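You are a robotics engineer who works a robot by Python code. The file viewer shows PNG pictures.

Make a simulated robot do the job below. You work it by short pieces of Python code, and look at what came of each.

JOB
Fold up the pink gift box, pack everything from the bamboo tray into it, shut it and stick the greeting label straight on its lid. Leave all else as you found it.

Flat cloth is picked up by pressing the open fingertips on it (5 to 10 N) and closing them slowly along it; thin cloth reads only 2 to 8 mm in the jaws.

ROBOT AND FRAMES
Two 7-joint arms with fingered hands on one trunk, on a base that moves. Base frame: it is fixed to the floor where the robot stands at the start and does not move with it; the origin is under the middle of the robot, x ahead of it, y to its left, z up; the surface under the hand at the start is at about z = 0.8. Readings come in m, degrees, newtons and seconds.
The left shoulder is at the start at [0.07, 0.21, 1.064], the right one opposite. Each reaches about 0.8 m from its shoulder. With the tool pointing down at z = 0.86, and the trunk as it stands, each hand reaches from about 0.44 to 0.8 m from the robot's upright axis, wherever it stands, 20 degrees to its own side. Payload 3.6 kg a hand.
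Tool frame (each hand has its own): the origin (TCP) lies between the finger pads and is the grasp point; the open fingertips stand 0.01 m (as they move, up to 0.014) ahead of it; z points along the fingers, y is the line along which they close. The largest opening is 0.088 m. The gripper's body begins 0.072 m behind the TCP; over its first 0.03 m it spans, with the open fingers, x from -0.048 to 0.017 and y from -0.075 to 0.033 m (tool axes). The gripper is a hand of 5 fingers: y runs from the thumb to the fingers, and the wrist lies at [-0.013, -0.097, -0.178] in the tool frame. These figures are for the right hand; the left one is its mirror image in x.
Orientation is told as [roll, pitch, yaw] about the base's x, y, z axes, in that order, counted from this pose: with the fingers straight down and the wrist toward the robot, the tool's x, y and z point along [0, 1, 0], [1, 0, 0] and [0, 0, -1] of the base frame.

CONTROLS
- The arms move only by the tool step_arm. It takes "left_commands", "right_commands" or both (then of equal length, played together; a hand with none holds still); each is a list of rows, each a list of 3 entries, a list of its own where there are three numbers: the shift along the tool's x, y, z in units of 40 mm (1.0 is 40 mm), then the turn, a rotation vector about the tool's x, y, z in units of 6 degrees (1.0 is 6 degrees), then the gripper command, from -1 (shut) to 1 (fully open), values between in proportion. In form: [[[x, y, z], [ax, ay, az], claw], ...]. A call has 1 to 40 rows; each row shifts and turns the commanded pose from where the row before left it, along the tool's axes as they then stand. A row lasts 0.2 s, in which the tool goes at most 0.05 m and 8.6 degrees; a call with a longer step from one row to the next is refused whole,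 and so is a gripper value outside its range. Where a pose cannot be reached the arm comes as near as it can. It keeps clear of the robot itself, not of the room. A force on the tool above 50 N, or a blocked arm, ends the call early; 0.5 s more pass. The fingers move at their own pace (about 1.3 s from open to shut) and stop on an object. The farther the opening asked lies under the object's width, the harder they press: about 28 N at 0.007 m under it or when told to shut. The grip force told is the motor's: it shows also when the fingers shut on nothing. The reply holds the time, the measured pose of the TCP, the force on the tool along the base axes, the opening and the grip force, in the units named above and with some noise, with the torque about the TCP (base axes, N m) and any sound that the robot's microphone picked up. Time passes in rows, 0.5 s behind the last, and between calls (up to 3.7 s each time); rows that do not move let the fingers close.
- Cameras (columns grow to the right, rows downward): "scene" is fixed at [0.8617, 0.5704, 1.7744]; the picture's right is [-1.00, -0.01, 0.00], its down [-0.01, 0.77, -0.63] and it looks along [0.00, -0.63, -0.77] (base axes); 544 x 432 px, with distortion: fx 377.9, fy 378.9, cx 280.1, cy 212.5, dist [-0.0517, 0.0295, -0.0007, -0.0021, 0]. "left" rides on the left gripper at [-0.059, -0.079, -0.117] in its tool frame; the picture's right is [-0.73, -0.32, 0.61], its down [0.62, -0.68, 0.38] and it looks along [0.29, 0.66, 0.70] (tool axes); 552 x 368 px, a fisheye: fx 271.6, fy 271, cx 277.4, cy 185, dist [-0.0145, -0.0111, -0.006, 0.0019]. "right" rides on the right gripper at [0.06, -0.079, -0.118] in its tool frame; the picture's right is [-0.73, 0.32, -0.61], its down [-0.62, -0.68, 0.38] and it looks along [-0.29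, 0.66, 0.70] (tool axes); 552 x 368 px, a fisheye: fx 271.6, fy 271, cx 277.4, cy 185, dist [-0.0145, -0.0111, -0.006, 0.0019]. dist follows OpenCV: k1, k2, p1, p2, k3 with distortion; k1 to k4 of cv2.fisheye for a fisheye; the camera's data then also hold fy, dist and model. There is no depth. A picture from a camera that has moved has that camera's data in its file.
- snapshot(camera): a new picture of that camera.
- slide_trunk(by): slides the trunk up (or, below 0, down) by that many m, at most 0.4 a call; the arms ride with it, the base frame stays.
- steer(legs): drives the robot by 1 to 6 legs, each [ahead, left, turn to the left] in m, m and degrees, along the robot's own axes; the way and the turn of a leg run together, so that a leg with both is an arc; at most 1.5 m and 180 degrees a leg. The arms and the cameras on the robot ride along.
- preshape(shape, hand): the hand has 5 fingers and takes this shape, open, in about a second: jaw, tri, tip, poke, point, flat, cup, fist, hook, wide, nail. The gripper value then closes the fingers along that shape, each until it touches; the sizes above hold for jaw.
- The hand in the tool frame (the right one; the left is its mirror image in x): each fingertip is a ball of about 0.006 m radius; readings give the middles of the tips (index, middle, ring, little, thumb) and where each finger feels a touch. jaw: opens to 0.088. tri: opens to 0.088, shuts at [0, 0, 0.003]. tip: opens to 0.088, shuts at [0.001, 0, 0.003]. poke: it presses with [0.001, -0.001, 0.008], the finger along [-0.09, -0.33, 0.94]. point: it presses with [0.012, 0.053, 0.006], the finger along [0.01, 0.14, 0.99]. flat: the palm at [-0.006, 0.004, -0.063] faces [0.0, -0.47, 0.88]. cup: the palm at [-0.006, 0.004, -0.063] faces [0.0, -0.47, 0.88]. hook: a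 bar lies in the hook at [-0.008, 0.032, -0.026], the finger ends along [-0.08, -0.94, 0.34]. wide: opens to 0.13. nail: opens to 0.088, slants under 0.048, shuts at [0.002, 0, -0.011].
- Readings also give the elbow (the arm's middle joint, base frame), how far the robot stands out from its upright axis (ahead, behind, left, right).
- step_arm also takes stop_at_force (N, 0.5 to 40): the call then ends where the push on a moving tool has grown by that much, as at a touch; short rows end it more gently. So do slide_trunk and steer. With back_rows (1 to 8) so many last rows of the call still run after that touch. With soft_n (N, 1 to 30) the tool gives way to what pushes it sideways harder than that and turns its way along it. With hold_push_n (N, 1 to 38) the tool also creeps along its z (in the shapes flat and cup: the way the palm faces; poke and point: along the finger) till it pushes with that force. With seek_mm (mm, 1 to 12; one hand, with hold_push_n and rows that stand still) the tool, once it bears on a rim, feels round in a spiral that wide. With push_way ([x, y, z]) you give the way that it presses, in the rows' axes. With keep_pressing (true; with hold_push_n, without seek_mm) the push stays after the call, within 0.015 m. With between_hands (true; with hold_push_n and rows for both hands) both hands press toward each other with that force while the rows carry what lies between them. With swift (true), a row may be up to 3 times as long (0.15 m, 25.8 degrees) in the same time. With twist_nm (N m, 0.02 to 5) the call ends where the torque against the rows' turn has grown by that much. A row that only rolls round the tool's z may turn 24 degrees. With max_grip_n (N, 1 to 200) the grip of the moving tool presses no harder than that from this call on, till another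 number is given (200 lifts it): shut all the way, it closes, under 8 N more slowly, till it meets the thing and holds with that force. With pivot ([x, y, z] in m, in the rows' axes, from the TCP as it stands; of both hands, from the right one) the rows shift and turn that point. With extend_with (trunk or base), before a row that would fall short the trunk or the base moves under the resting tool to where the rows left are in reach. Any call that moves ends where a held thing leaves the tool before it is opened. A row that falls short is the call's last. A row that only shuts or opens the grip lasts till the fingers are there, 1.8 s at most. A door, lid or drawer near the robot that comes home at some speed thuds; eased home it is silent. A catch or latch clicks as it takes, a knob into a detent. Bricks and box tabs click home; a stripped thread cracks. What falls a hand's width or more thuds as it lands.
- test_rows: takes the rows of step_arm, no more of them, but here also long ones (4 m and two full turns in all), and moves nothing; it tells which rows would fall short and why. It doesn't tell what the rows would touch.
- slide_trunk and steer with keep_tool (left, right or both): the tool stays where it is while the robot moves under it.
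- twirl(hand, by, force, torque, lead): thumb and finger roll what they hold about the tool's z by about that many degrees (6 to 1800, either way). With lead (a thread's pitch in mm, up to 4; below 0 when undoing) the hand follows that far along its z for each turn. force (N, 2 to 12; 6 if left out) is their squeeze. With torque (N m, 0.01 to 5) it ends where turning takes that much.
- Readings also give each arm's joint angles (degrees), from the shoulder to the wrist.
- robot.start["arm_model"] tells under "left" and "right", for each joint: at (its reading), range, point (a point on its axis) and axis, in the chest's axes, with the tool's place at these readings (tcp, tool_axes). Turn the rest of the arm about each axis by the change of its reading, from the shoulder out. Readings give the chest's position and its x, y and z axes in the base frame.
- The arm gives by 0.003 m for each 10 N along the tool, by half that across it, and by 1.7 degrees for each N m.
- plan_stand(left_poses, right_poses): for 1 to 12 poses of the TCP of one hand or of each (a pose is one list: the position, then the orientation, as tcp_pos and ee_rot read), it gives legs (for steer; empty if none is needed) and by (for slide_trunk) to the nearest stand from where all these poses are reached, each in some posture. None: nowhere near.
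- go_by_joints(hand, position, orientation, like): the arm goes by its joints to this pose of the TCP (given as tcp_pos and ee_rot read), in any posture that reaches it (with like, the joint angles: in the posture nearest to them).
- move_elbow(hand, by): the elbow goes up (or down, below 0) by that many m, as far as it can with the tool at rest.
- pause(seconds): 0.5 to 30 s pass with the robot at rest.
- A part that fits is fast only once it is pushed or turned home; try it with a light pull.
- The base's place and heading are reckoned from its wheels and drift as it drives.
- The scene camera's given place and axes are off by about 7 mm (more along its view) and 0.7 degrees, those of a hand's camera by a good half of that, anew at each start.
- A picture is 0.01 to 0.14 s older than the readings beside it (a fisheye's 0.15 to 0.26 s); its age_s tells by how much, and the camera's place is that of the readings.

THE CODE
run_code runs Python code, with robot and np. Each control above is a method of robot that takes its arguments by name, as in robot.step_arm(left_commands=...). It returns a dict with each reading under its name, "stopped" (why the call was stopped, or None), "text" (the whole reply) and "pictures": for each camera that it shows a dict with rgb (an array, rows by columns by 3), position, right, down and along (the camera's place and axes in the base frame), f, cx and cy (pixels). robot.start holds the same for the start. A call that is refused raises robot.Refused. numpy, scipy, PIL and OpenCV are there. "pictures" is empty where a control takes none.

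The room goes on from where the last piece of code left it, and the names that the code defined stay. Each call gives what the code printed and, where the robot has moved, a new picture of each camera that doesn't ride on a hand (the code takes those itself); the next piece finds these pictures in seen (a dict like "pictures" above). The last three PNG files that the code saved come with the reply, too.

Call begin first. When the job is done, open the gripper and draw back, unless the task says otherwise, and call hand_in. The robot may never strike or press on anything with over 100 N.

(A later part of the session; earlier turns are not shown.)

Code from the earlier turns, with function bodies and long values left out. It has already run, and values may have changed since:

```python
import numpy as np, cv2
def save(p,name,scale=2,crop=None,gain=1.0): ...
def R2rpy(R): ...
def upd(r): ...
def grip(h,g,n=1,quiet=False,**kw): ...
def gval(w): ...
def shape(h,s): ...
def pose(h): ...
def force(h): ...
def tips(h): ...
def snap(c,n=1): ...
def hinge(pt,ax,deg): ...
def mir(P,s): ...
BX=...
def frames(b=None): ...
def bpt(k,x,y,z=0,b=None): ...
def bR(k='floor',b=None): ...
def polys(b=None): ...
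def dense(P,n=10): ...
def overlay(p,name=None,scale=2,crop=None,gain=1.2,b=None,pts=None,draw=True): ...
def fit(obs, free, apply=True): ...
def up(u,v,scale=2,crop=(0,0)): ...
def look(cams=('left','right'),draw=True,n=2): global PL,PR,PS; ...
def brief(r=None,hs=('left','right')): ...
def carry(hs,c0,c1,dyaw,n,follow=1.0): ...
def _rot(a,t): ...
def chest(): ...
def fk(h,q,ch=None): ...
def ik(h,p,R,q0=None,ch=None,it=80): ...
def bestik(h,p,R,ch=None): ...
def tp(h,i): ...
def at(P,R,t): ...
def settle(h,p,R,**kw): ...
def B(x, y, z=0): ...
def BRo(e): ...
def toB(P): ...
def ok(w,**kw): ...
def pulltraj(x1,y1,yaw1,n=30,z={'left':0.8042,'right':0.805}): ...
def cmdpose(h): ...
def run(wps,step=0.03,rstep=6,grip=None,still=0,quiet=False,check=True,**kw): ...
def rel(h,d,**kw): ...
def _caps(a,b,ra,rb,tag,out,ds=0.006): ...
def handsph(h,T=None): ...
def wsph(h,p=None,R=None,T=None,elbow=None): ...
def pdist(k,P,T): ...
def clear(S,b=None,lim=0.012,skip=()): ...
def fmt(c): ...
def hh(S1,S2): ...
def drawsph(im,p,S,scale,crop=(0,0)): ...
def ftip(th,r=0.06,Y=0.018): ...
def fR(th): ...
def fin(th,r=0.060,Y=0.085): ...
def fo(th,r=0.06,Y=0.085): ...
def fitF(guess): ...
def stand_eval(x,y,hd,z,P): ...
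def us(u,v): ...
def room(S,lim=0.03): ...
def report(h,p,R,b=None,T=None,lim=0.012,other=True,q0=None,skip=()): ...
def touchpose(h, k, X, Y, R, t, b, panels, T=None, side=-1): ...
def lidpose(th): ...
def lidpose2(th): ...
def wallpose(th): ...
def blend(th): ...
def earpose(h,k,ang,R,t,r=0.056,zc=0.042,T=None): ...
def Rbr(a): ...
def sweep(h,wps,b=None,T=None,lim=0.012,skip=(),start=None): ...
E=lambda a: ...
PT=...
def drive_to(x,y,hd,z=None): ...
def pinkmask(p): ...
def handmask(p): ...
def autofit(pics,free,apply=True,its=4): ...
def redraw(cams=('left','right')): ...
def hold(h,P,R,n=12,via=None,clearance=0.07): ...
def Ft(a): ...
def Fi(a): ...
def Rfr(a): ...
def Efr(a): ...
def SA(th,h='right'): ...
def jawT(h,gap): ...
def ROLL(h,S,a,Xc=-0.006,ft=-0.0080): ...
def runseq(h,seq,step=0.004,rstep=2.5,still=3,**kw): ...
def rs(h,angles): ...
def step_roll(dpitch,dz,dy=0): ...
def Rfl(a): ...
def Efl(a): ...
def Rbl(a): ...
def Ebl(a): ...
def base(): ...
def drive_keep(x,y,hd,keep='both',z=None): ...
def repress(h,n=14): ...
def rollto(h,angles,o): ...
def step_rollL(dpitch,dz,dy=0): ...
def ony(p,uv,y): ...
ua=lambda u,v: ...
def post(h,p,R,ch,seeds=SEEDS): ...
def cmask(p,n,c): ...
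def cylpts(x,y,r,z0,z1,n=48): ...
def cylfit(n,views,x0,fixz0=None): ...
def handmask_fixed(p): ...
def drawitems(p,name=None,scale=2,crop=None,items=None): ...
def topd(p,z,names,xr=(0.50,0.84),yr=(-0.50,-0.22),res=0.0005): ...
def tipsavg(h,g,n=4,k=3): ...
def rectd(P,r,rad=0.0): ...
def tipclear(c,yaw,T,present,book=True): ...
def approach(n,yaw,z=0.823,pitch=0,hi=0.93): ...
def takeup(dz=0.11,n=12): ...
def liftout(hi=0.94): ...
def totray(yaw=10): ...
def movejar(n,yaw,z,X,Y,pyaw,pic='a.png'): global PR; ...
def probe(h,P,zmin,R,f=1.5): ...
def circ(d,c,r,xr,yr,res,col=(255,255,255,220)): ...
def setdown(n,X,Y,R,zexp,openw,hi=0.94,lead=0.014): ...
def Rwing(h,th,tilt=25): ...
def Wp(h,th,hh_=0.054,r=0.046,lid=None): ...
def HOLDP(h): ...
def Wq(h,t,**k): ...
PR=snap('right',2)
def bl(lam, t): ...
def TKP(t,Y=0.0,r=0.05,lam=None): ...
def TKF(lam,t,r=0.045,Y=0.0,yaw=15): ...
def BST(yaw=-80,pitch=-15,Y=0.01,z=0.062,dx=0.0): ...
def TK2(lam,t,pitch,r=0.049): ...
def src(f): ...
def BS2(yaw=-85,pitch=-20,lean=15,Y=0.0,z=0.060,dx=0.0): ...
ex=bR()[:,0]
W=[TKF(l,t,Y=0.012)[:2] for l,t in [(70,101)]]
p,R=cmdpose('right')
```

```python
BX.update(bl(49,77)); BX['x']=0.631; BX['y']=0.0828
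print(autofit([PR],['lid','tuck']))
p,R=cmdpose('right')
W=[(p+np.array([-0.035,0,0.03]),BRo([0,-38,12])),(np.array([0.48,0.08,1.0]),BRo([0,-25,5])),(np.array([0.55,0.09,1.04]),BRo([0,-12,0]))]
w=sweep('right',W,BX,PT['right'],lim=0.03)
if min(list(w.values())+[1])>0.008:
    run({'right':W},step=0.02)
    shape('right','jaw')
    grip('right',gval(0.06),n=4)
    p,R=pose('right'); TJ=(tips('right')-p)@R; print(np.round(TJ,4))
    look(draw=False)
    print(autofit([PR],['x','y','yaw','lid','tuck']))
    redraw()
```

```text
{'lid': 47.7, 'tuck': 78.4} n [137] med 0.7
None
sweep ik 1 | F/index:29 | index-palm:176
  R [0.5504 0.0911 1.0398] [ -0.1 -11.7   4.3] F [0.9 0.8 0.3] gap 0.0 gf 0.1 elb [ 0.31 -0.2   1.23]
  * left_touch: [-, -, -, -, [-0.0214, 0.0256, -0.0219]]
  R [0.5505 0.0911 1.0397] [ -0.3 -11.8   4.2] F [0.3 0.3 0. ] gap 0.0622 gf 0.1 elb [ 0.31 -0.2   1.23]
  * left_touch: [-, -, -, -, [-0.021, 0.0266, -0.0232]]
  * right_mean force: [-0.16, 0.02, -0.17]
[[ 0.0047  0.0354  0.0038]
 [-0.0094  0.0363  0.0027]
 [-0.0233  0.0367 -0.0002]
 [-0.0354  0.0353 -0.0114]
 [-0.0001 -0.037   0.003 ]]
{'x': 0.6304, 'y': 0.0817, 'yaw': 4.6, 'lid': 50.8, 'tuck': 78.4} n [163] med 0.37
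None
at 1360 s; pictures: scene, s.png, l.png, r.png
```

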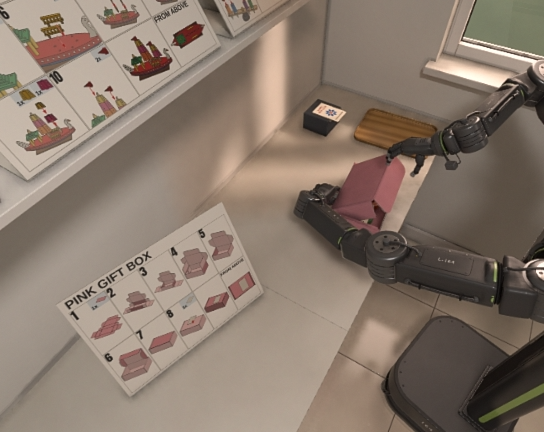

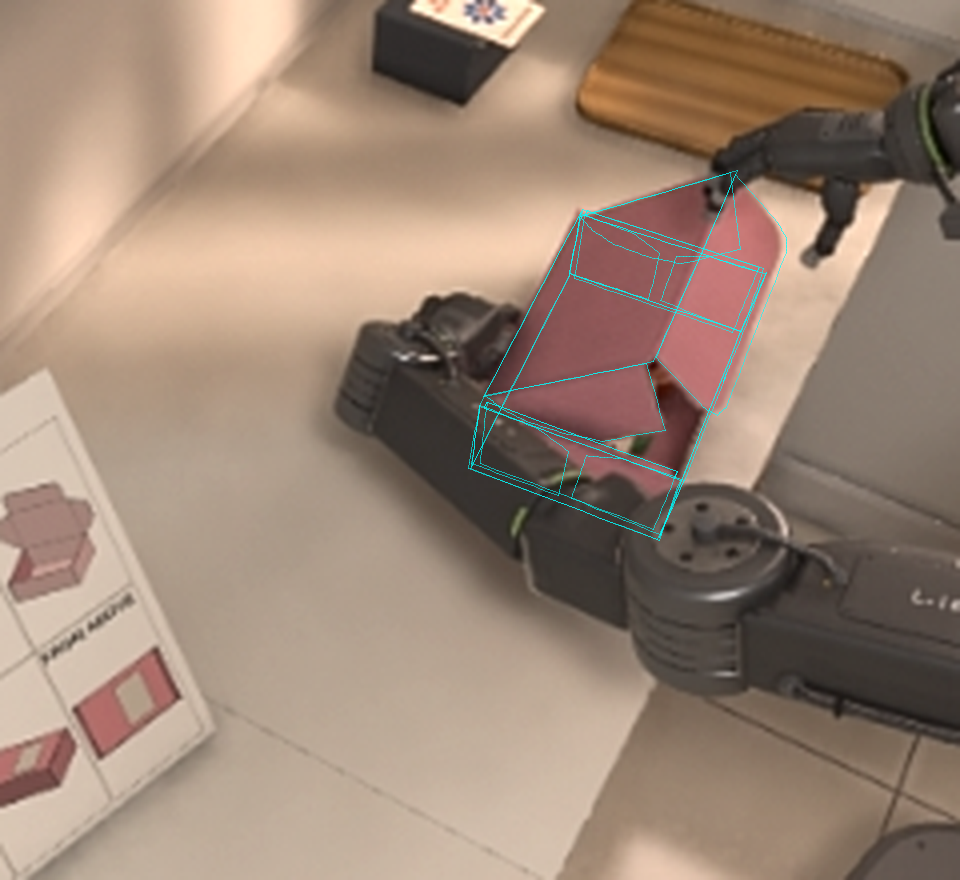

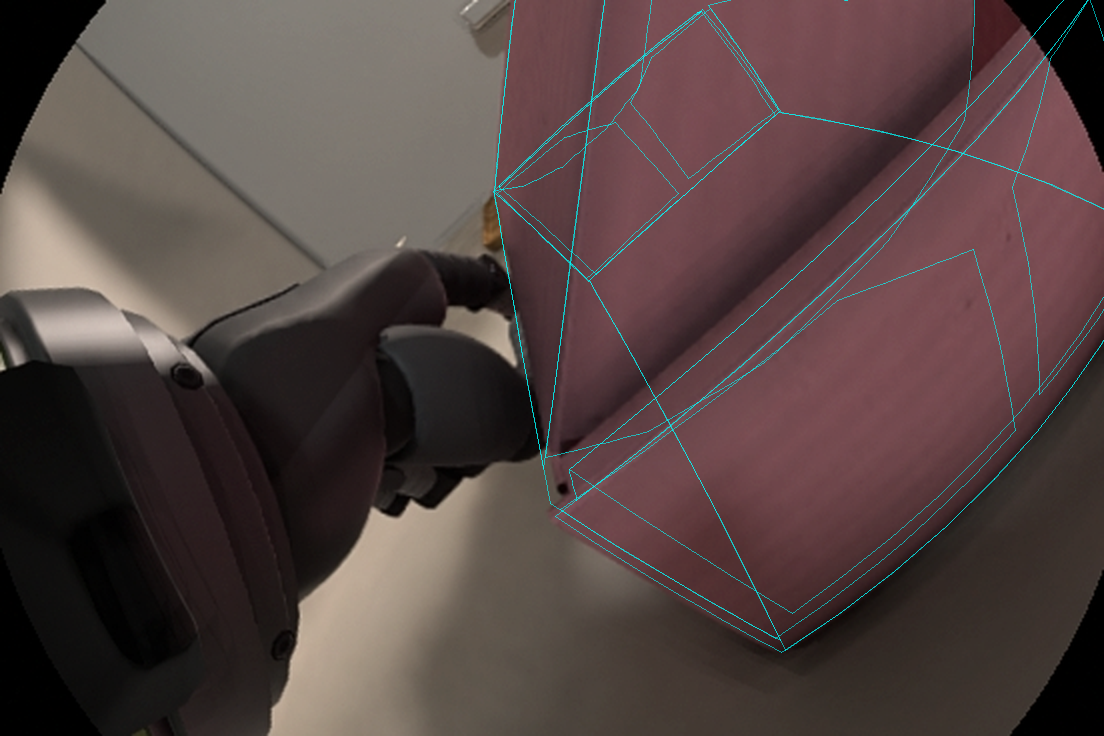

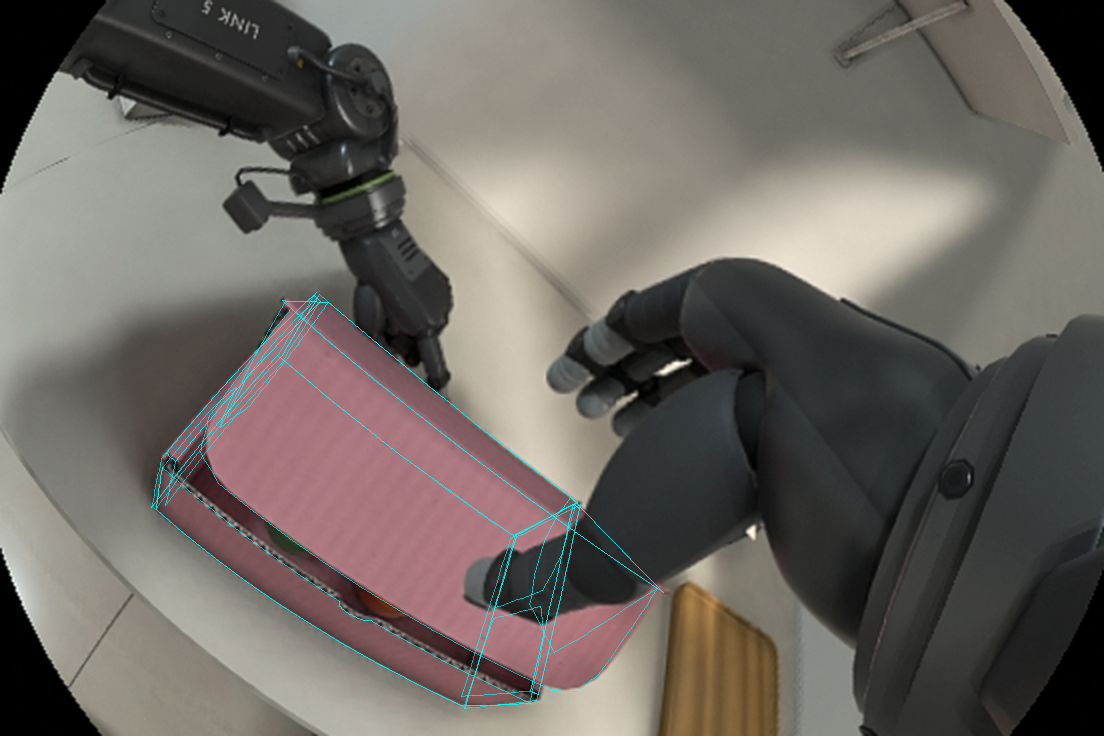

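```python
from scipy.optimize import brentq
def GG(lam,t,r=0.045,cf=0.0,Y=0.014,yaw=6,T=None):
    T=TJ if T is None else T
    b=bl(lam,t); Pt=bpt('tuck',0.310+r,Y,-0.0073,b); F=frames(b)['lid']; n=-F[:3,2]; O=bpt('lid',0.25,0,0,b)
    def f(pi):
        R=BRo([0,pi,yaw]); p=Pt-R@T[4]; return min((p+R@T[i]-O)@n for i in range(3))-0.0073-cf
    pi=brentq(f,-60,35); R=BRo([0,pi,yaw]); return Pt-R@T[4],R,b
BX['x']=0.6308; BX['y']=0.0826; BX['yaw']=4.5
for lam,t in [(49.5,78),(53,86),(57,96),(59,103),(64,103.5),(68,102)]:
    p,R,b=GG(lam,t); P=np.linalg.inv(frames(b)['lid'])@np.r_[p+R@TJ[0],1]
    print(lam,t,np.round(p,3),np.round(R2rpy(R),0),'fing X %.3f'%P[0],end=' ')
    report('right',p,R,b,TJ,lim=0.015)
```

```text
49.5 78 [0.59  0.097 0.963] [ 0. -4. 11.] fing X 0.275 ik  22 | tuck/thumb:0 lid/index:1 lid/middle:3 lid/ring:6 lid/little:14 | index-palm:103
53 86 [0.588 0.097 0.952] [  0. -10.  11.] fing X 0.271 ik  22 | tuck/thumb:0 lid/index:1 lid/middle:3 lid/ring:6 lid/little:13 | index-palm:101
57 96 [0.589 0.097 0.939] [  0. -15.  10.] fing X 0.264 ik  22 | tuck/thumb:0 lid/index:1 lid/middle:3 lid/ring:6 lid/little:13 | index-palm:96
59 103 [0.592 0.097 0.932] [  0. -17.  10.] fing X 0.259 ik  22 | tuck/thumb:0 lid/index:1 lid/middle:3 lid/ring:6 lid/little:13 | index-index:92
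64 103.5 [0.589 0.097 0.921] [ -0. -22.  10.] fing X 0.258 ik  21 | tuck/thumb:0 lid/index:1 lid/middle:3 lid/ring:6 lid/little:13 | middle-index:93
68 102 [0.585 0.096 0.913] [  0. -26.  10.] fing X 0.259 ik  20 | tuck/thumb:0 lid/index:1 lid/middle:3 lid/ring:5 F/thumb:9 lid/little:12 | middle-index:95
at 1360 s; pictures: none, as the robot has not moved
```

```python
p,R,b=GG(49.5,78)
run({'right':[(p+[0,0,0.035],R),(p+[0,0,0.008],R)]},step=0.015)
W=[GG(l,t)[:2] for l,t in [(49.5,78),(53,86),(57,96),(59,103.5)]]
run({'right':W},step=0.003,rstep=1.5,still=3,stop_at_force=8)
BX.update(bl(59,102))
look(draw=False)
b0=dict(BX)
print(autofit([PR],['x','y','lid','tuck']))
print(toB(bpt('tuck',0.382,0,0)))
redraw()
```

```text
R [0.5904 0.0971 0.9722] [ 0.1 -4.2 10.5] F [-0.  -0.1  0.5] gap 0.0622 gf 0.0 elb [ 0.33 -0.18  1.19]
  * left_touch: [-, -, -, -, [-0.0212, 0.0264, -0.0224]]
  R [0.5933 0.0973 0.9331] [ -0.2 -16.6  10.7] F [-3.5  1.3  1. ] gap 0.0611 gf 0.3 elb [ 0.32 -0.19  1.15]
  * left_touch: [-, -, -, -, [-0.0201, 0.0264, -0.0241]]
  * right_mean force: [-2.54, 1.31, 1.43]
  * right_touch: [-, -, -, -, [-0.0002, -0.0329, 0.0048]]
{'x': 0.6311, 'y': 0.0808, 'lid': 61.0, 'tuck': 99.5} n [97] med 0.52
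None
[-0.0773  0.      0.0891]
at 1367 s; pictures: scene, s.png, l.png, r.png
```

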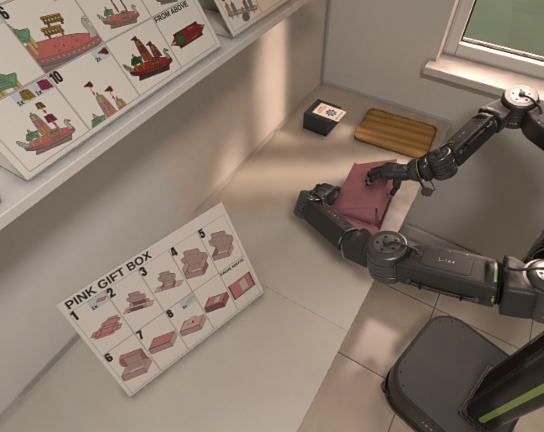

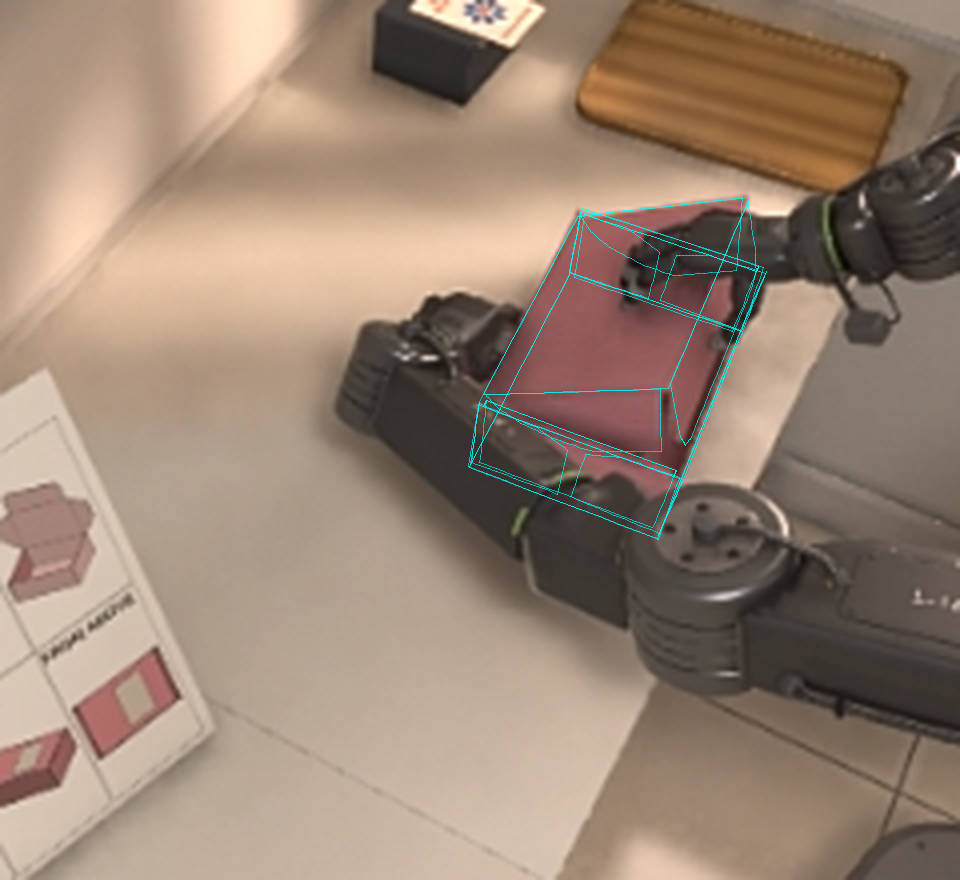

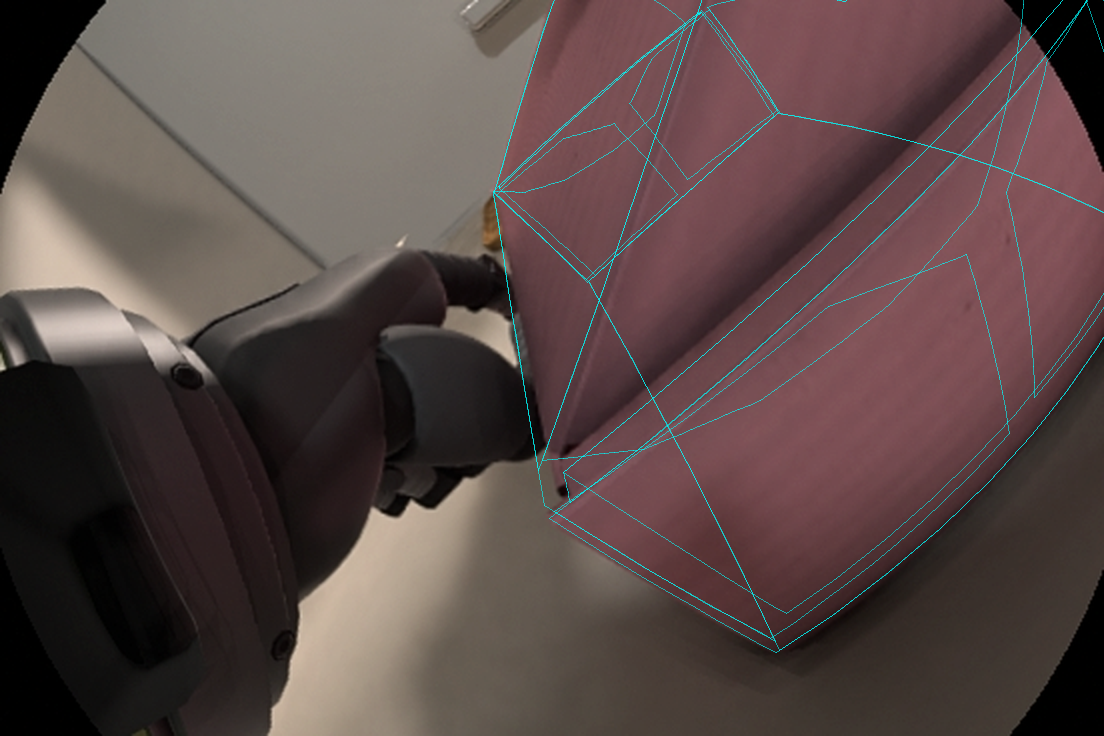

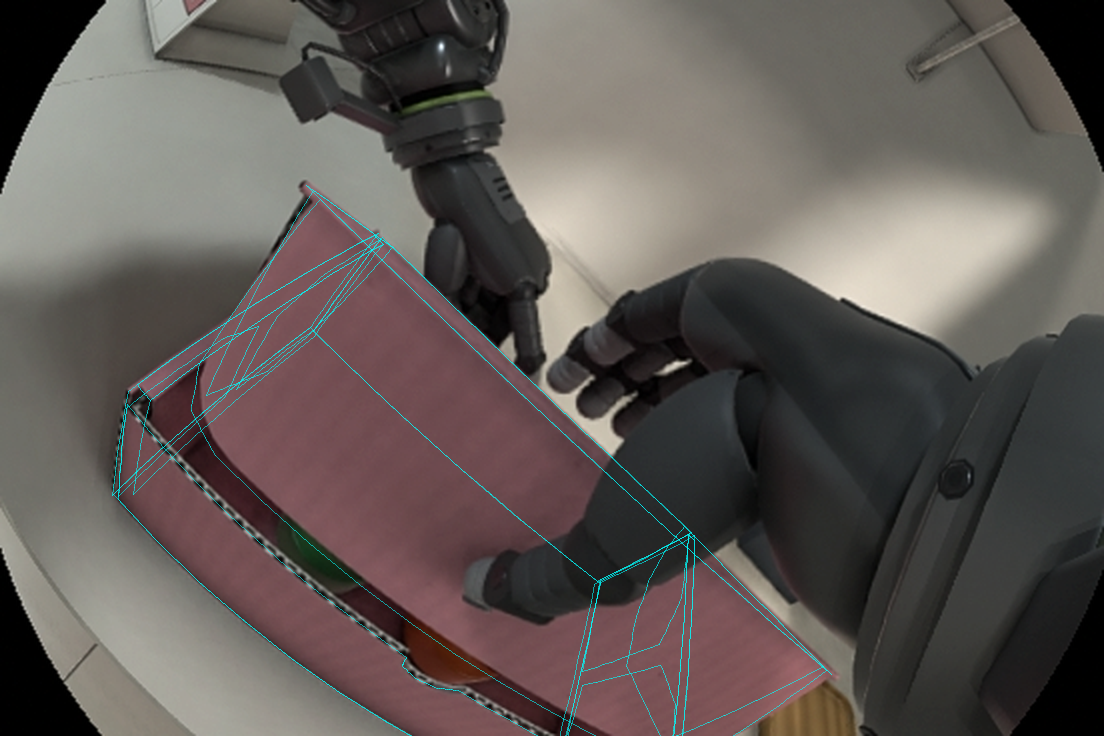

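```python
BX.update(b0)
W=[GG(l,t)[:2] for l,t in [(62,103.5),(65,103),(68,101)]]
run({'right':W},step=0.003,rstep=1.5,still=2,stop_at_force=4)
BX.update(bl(68,101))
def LF(lam,X,pitch,Y=0.018,yaw=6,T=None,dz=0.0):
    T=TJ if T is None else T
    b=bl(lam,94); R=BRo([0,pitch,yaw]); return bpt('lid',X,Y,-0.0073+dz,b)-R@T[0],R,b
p,R=cmdpose('right'); print(np.linalg.inv(frames()['lid'])@np.r_[p+R@TJ[0],1])
for lam,X,pi in [(68,0.259,-26),(69,0.261,-15),(72,0.263,-5),(78,0.265,0),(84,0.267,3),(90,0.27,6)]:
    p,R,b=LF(lam,X,pi); print(lam,np.round(toB(p+R@TJ[4]),4),end=' '); report('right',p,R,b,TJ,lim=0.015)
look(draw=False)
```

```text
R [0.5837 0.0962 0.9137] [ -0.  -25.6  10.2] F [-2.4 -0.5  1.1] gap 0.0606 gf 0.0 elb [ 0.32 -0.21  1.11]
  * left_touch: [-, -, -, -, [-0.0216, 0.0264, -0.0231]]
  * right_mean force: [-1.51, 1.01, 1.56]
  * right_touch: [-, -, -, -, [-0.0008, -0.032, 0.0048]]
[ 0.2601  0.026  -0.0075  1.    ]
68 [-0.076   0.0064  0.0939] ik  21 | tuck/thumb:-7 lid/index:1 lid/middle:3 lid/ring:5 F/thumb:9 lid/little:12 | index-index:95
69 [-0.0834  0.0059  0.1061] ik  21 | lid/index:1 lid/middle:3 tuck/thumb:4 lid/ring:6 lid/little:14 | index-index:97
72 [-0.0895  0.0057  0.1142] ik  22 | lid/index:1 lid/middle:2 lid/ring:6 tuck/thumb:13 | middle-index:97
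78 [-0.0953  0.0057  0.1104] ik  22 | lid/index:1 lid/middle:2 lid/ring:5 | middle-index:97
84 [-0.0996  0.0057  0.1033] ik  22 | lid/index:1 lid/middle:2 lid/ring:5 | middle-index:97
90 [-0.1037  0.0057  0.0957] ik  21 | lid/index:1 lid/middle:2 lid/ring:4 | middle-index:98
at 1369 s; pictures: scene, s.png, l.png, r.png
```

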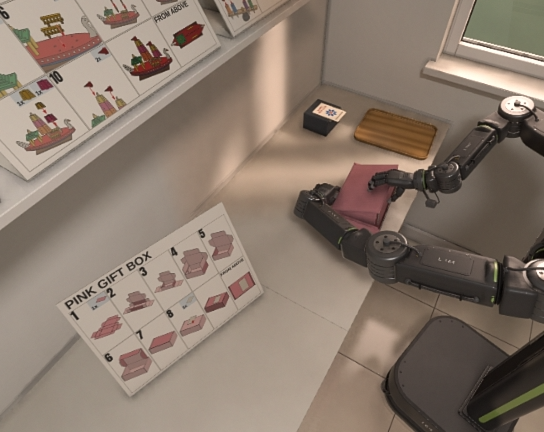

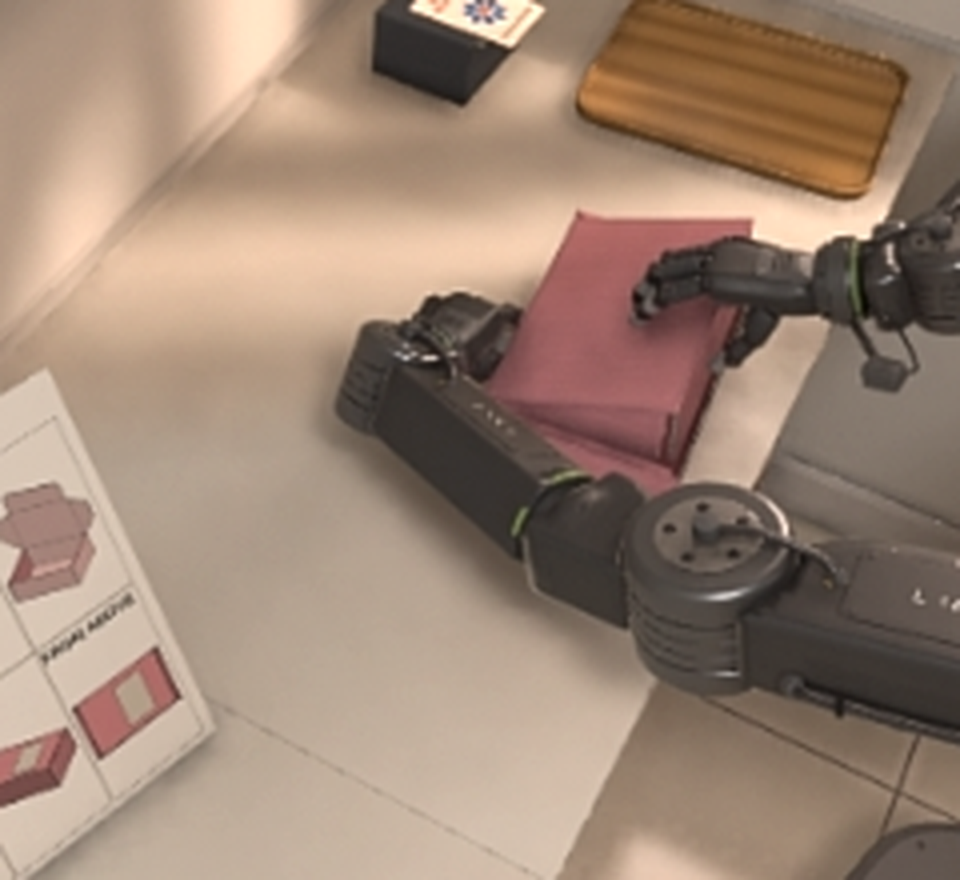

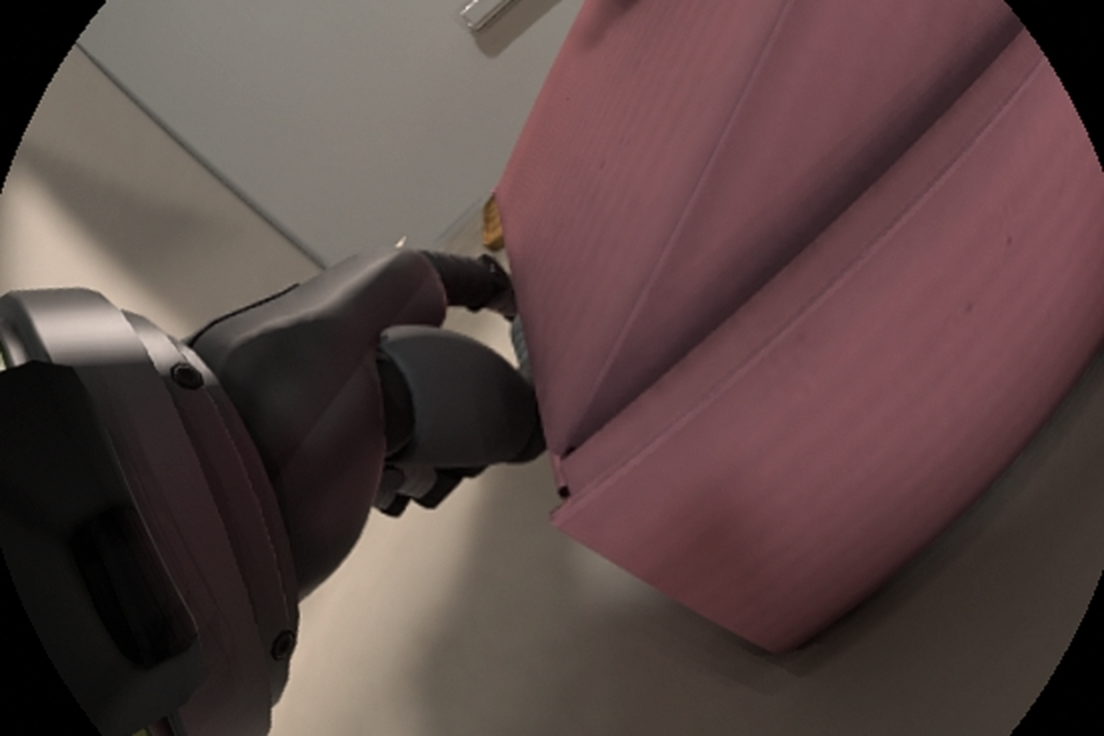

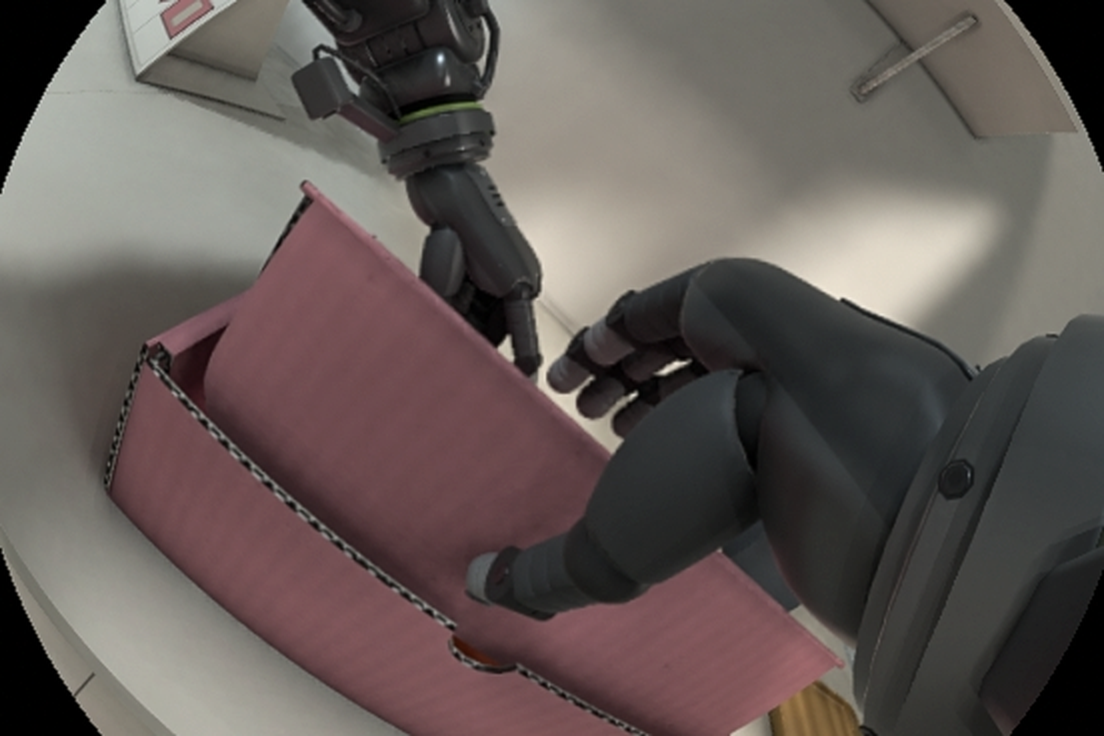

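```python
W=[LF(l,X,pi,Y=0.026)[:2] for l,X,pi in [(70,0.261,-22),(71.5,0.262,-14),(73.5,0.264,-5),(78,0.266,0),(82,0.267,2)]]
run({'right':W},step=0.003,rstep=1.5,still=3,stop_at_force=7)
BX.update(bl(82,92))
look(draw=False)
```

```text
R [0.567  0.0953 0.9071] [ 0.1  1.9 10.5] F [ 1.3 -0.1  1. ] gap 0.0608 gf 0.1 elb [ 0.33 -0.18  1.17]
  * left_touch: [-, -, -, -, [-0.021, 0.0264, -0.0218]]
  * right_mean force: [0.98, -0.57, 2.16]
  * right_touch: [-, [-0.0057, 0.0362, 0.0103], -, -, -]
at 1374 s; pictures: scene, s.png, l.png, r.png
```

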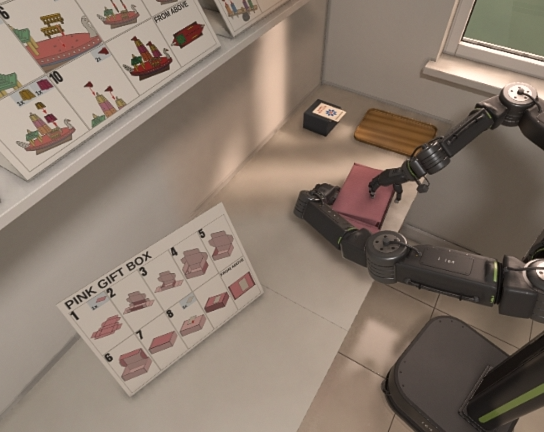

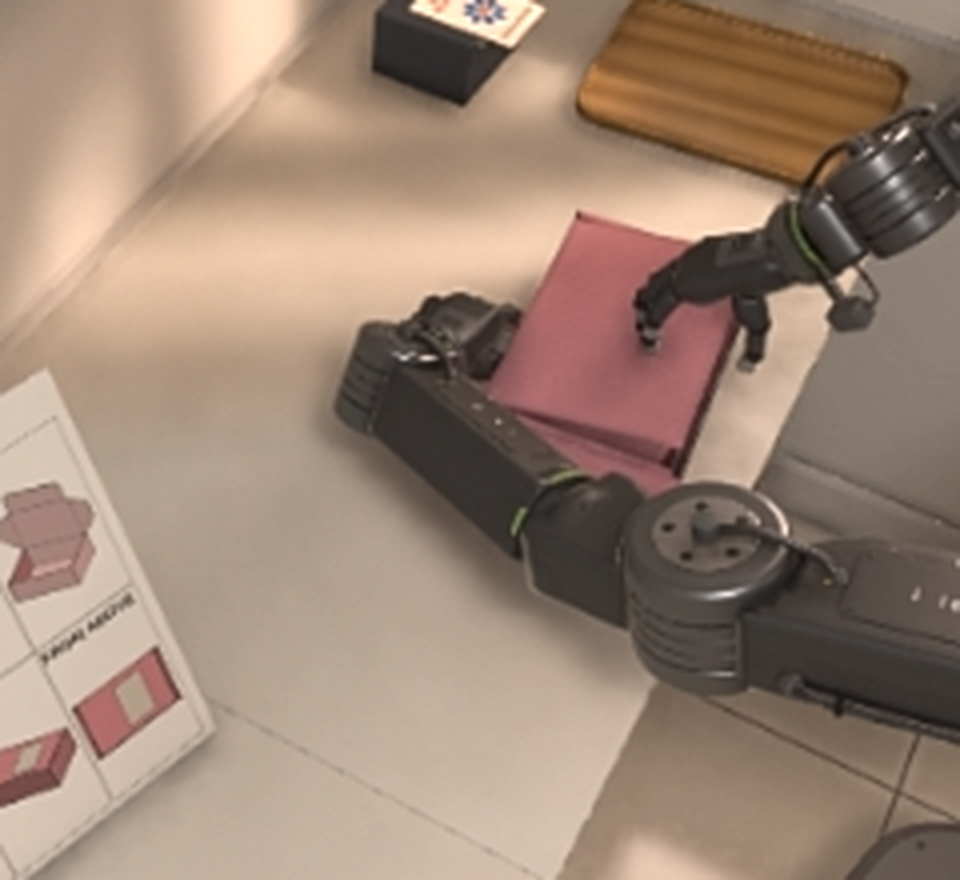

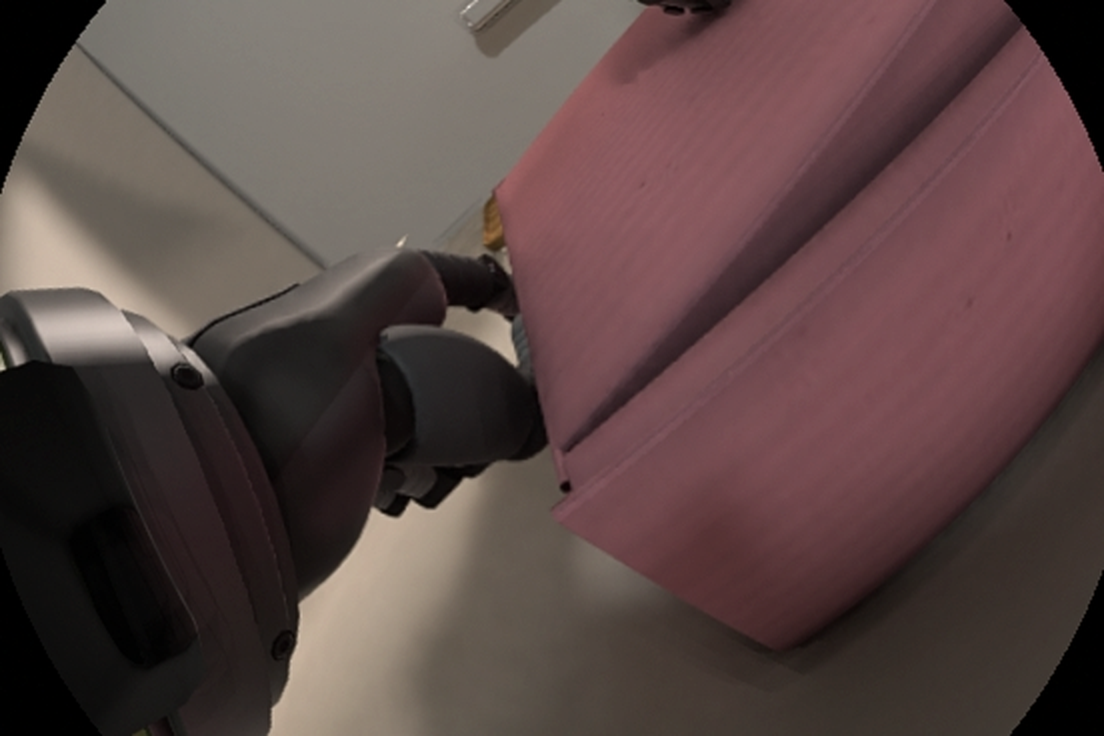

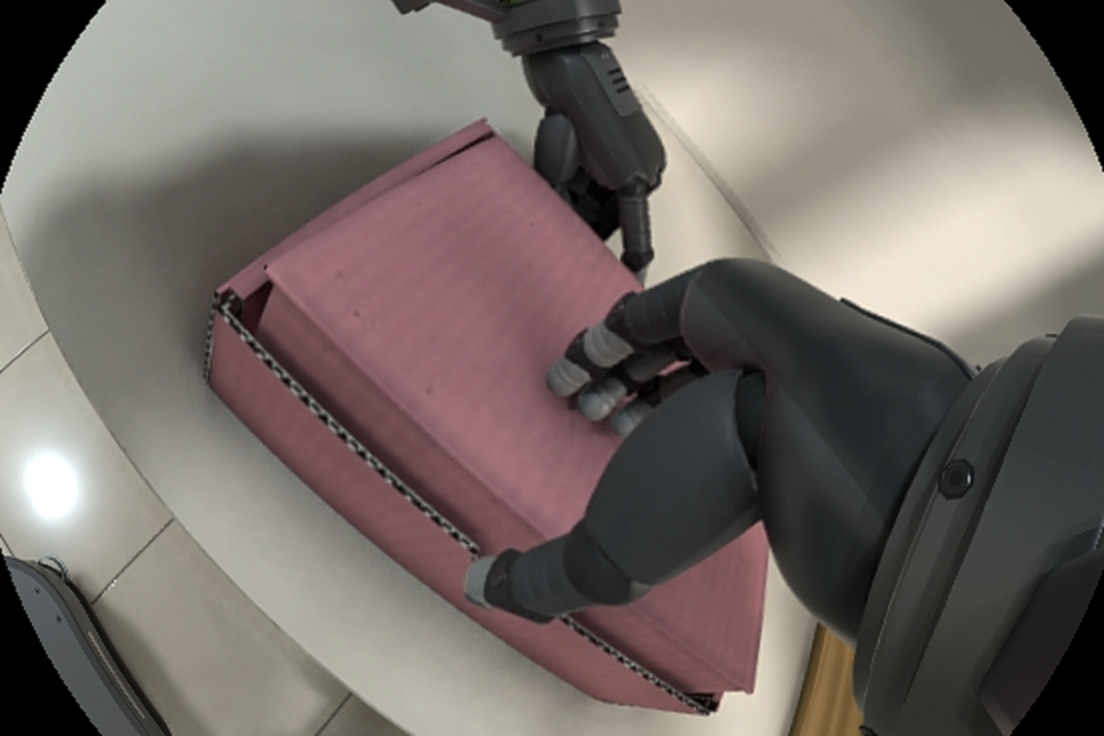

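```python
p,R=cmdpose('left'); run({'left':[(p+ex*0.008,R)]},step=0.004,quiet=True)
for l,X,pi in [(86,0.268,3),(89,0.269,4),(91,0.269,4),(93,0.269,4)]:
    r=run({'right':[LF(l,X,pi,Y=0.026)[:2]]},step=0.0015,rstep=1.5,still=3,stop_at_force=5)
    print(l,np.round(toB(tp('right',1)),4))
    if r['stopped'] or force('right')[2]>6.5: break
look(draw=False)
```

```text
R [0.565  0.0952 0.901 ] [-0.1  2.9 10.7] F [0.2 0.9 1.6] gap 0.0605 gf 0.1 elb [ 0.34 -0.18  1.16]
  * right_mean force: [0.25, 0.53, 1.38]
  * right_touch: [-, [-0.0055, 0.0361, 0.0098], -, -, -]
86 [-0.6424  0.0039 -0.7955]
  R [0.5648 0.0961 0.8942] [-0.1  3.8 10.6] F [ 0.1 -0.3  0.9] gap 0.0608 gf 0.1 elb [ 0.34 -0.17  1.16]
  * right_mean force: [0.54, -0.17, 1.63]
  * right_touch: [-, [-0.0063, 0.0371, 0.0093], -, -, -]
89 [-0.6413  0.0049 -0.7969]
  R [0.5643 0.096  0.892 ] [-0.1  3.8 10.6] F [0.4 0.9 1.3] gap 0.0602 gf 0.1 elb [ 0.34 -0.17  1.16]
  * right_mean force: [0.92, -0.1, 1.71]
  * right_touch: [-, [-0.0062, 0.0357, 0.0105], -, -, -]
91 [-0.6432  0.0026 -0.7972]
  R [0.5652 0.0958 0.8904] [-0.2  3.3 10.7] F [-0.7 -0.5  2.6] gap 0.0594 gf 0.1 elb [ 0.34 -0.17  1.16]
  * right_mean force: [0.36, -0.11, 5.5]
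  * right_touch: [-, [-0.0075, 0.0335, 0.0101], -, -, -]
  STOPPED: stopped in row 6 (right hand): the force on the tool changed by as much as was asked; the commanded pose now lies on the row's line, as far along as t
93 [-0.6418  0.0031 -0.7959]
at 1383 s; pictures: scene, s.png, l.png, r.png
```

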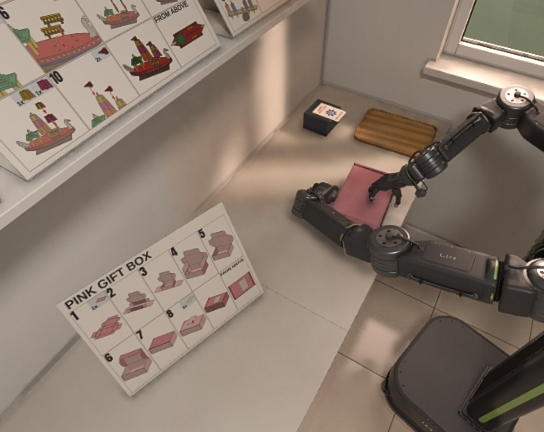

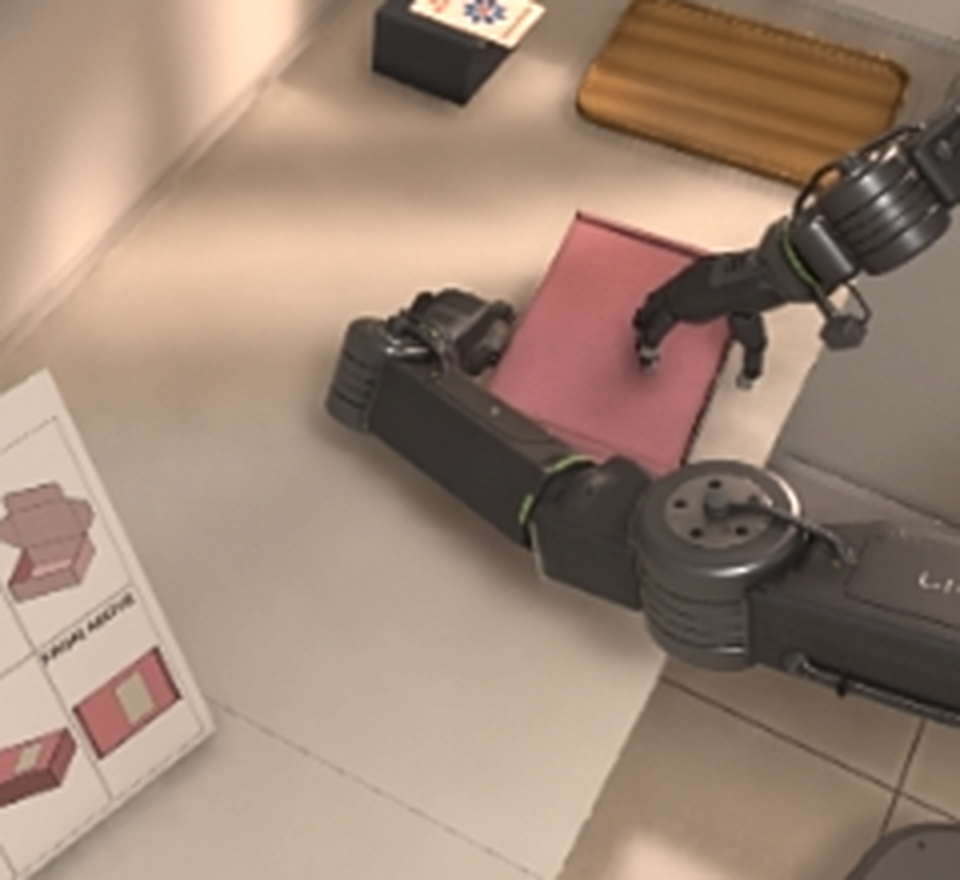

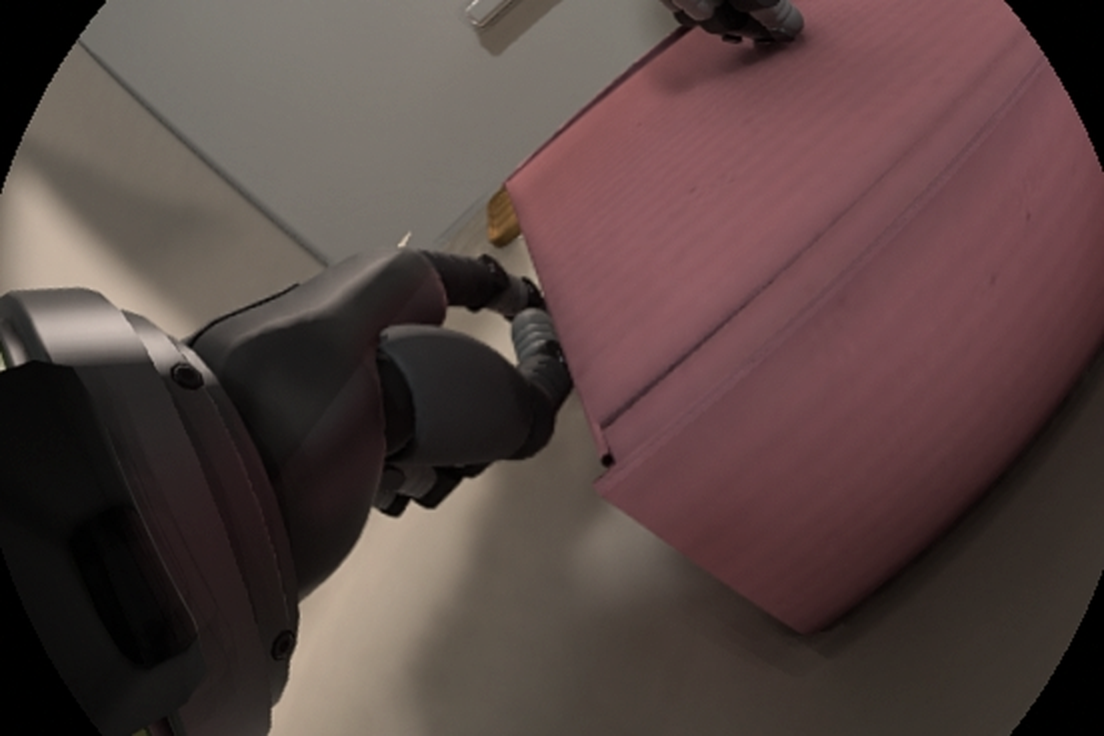

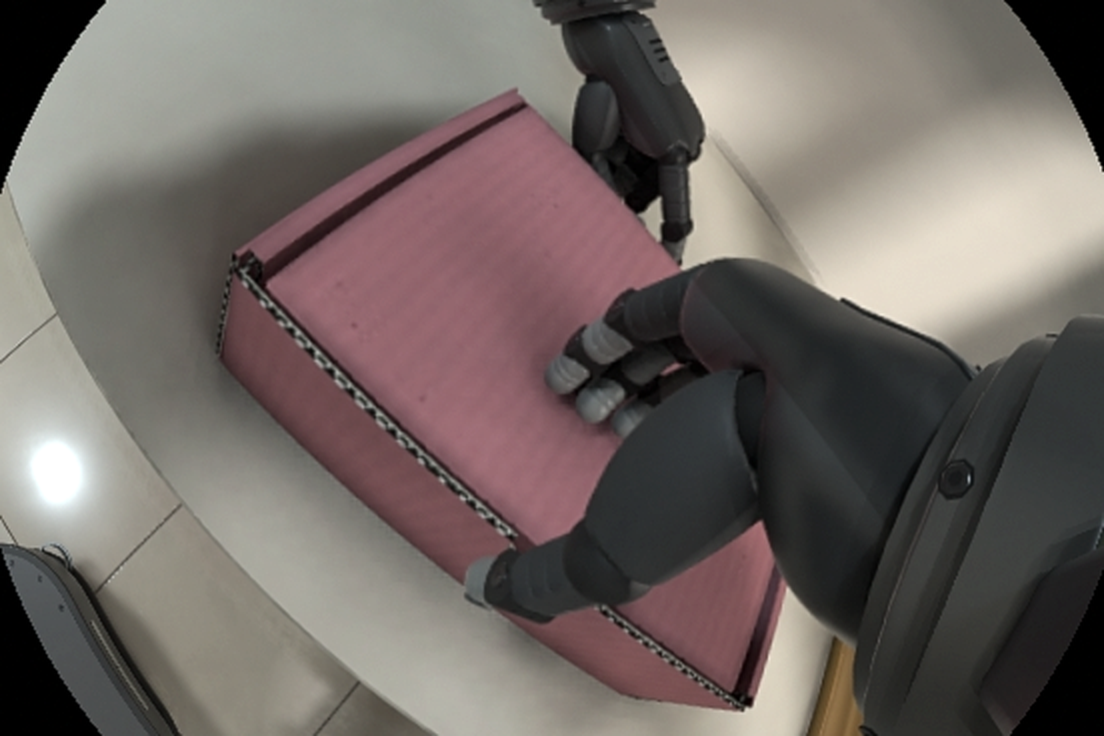

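```python
p,R=cmdpose('left')
WLb=[(p+ex*0.012+[0,0,0.06],BRo([0,-20,-88])),(np.array([0.735,0.21,0.96]),BRo([0,-20,-82])),(np.array([0.62,0.33,0.98]),BRo([0,-20,-72])),(np.array([0.56,0.38,0.96]),BRo([-10,-22,-65]))]
BX.update(bl(90,90))
w=sweep('left',WLb,BX,PT['left'],lim=0.03)
run({'left':WLb},step=0.02)
r=upd(robot.pause(seconds=15)); brief(r,['right'])
p,R=pose('right')
for dz in [0.002,0.004,0.007,0.011,0.016,0.022]:
    r=run({'right':[(p+[0,0,dz],R)]},step=0.001,still=4,quiet=True)
    print(dz,np.round(pose('right')[0],4),r.get('right_mean force',None),[l for l in r['text'].split('\n') if 'touch' in l or 'mean' in l or 'heard' in l])
look(draw=False)
```

```text
sweep ik 24 | lid/thumb:8 B/thumb:8 B/index:11 lid/index:11 Wl/thumb:27 | thumb-middle:105
  L [0.559  0.3798 0.9603] [ -9.9 -22.2 -60.3] F [-0.4 -0.  -0.3] gap 0.0805 gf 0.0 elb [0.27 0.67 1.13]
  * right_touch: [[0.0079, 0.0392, 0.0089], -, -, -, -]
  R [0.5641 0.0969 0.8891] [-0.1  3.4 10.5] F [1.1 0.2 2.2] gap 0.0596 gf 0.1 elb [ 0.34 -0.17  1.16]
  * right_mean force: [-0.09, -0.1, 1.2]
  * right_touch: [-, [-0.0075, 0.0363, 0.0097], -, -, -]
0.002 [0.5647 0.0979 0.8904] [-0.17, -0.28, 0.07] ['left_mean force: [-0.12, 0.2, -0.04]', 'right_mean force: [-0.17, -0.28, 0.07]']
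0.004 [0.5638 0.0968 0.895 ] [0.09, -0.06, -0.19] ['left_mean force: [0.09, -0.04, -0.05]', 'right_mean force: [0.09, -0.06, -0.19]']
0.007 [0.5639 0.0958 0.8966] [-0.21, -0.12, -0.24] ['left_mean force: [-0.2, 0.01, -0.15]', 'right_mean force: [-0.21, -0.12, -0.24]']
0.011 [0.5635 0.0961 0.899 ] [-0.26, 0.13, 0.12] ['left_mean force: [0.09, 0.15, -0.15]', 'right_mean force: [-0.26, 0.13, 0.12]']
0.016 [0.5637 0.0975 0.9046] [-0.01, 0.09, 0.09] ['left_mean force: [0.13, 0.13, 0.12]', 'right_mean force: [-0.01, 0.09, 0.09]']
0.022 [0.5652 0.0961 0.9118] [-0.04, -0.14, -0.05] ['left_mean force: [-0.04, 0.05, 0.1]', 'right_mean force: [-0.04, -0.14, -0.05]']
at 1415 s; pictures: scene, s.png, l.png, r.png
```

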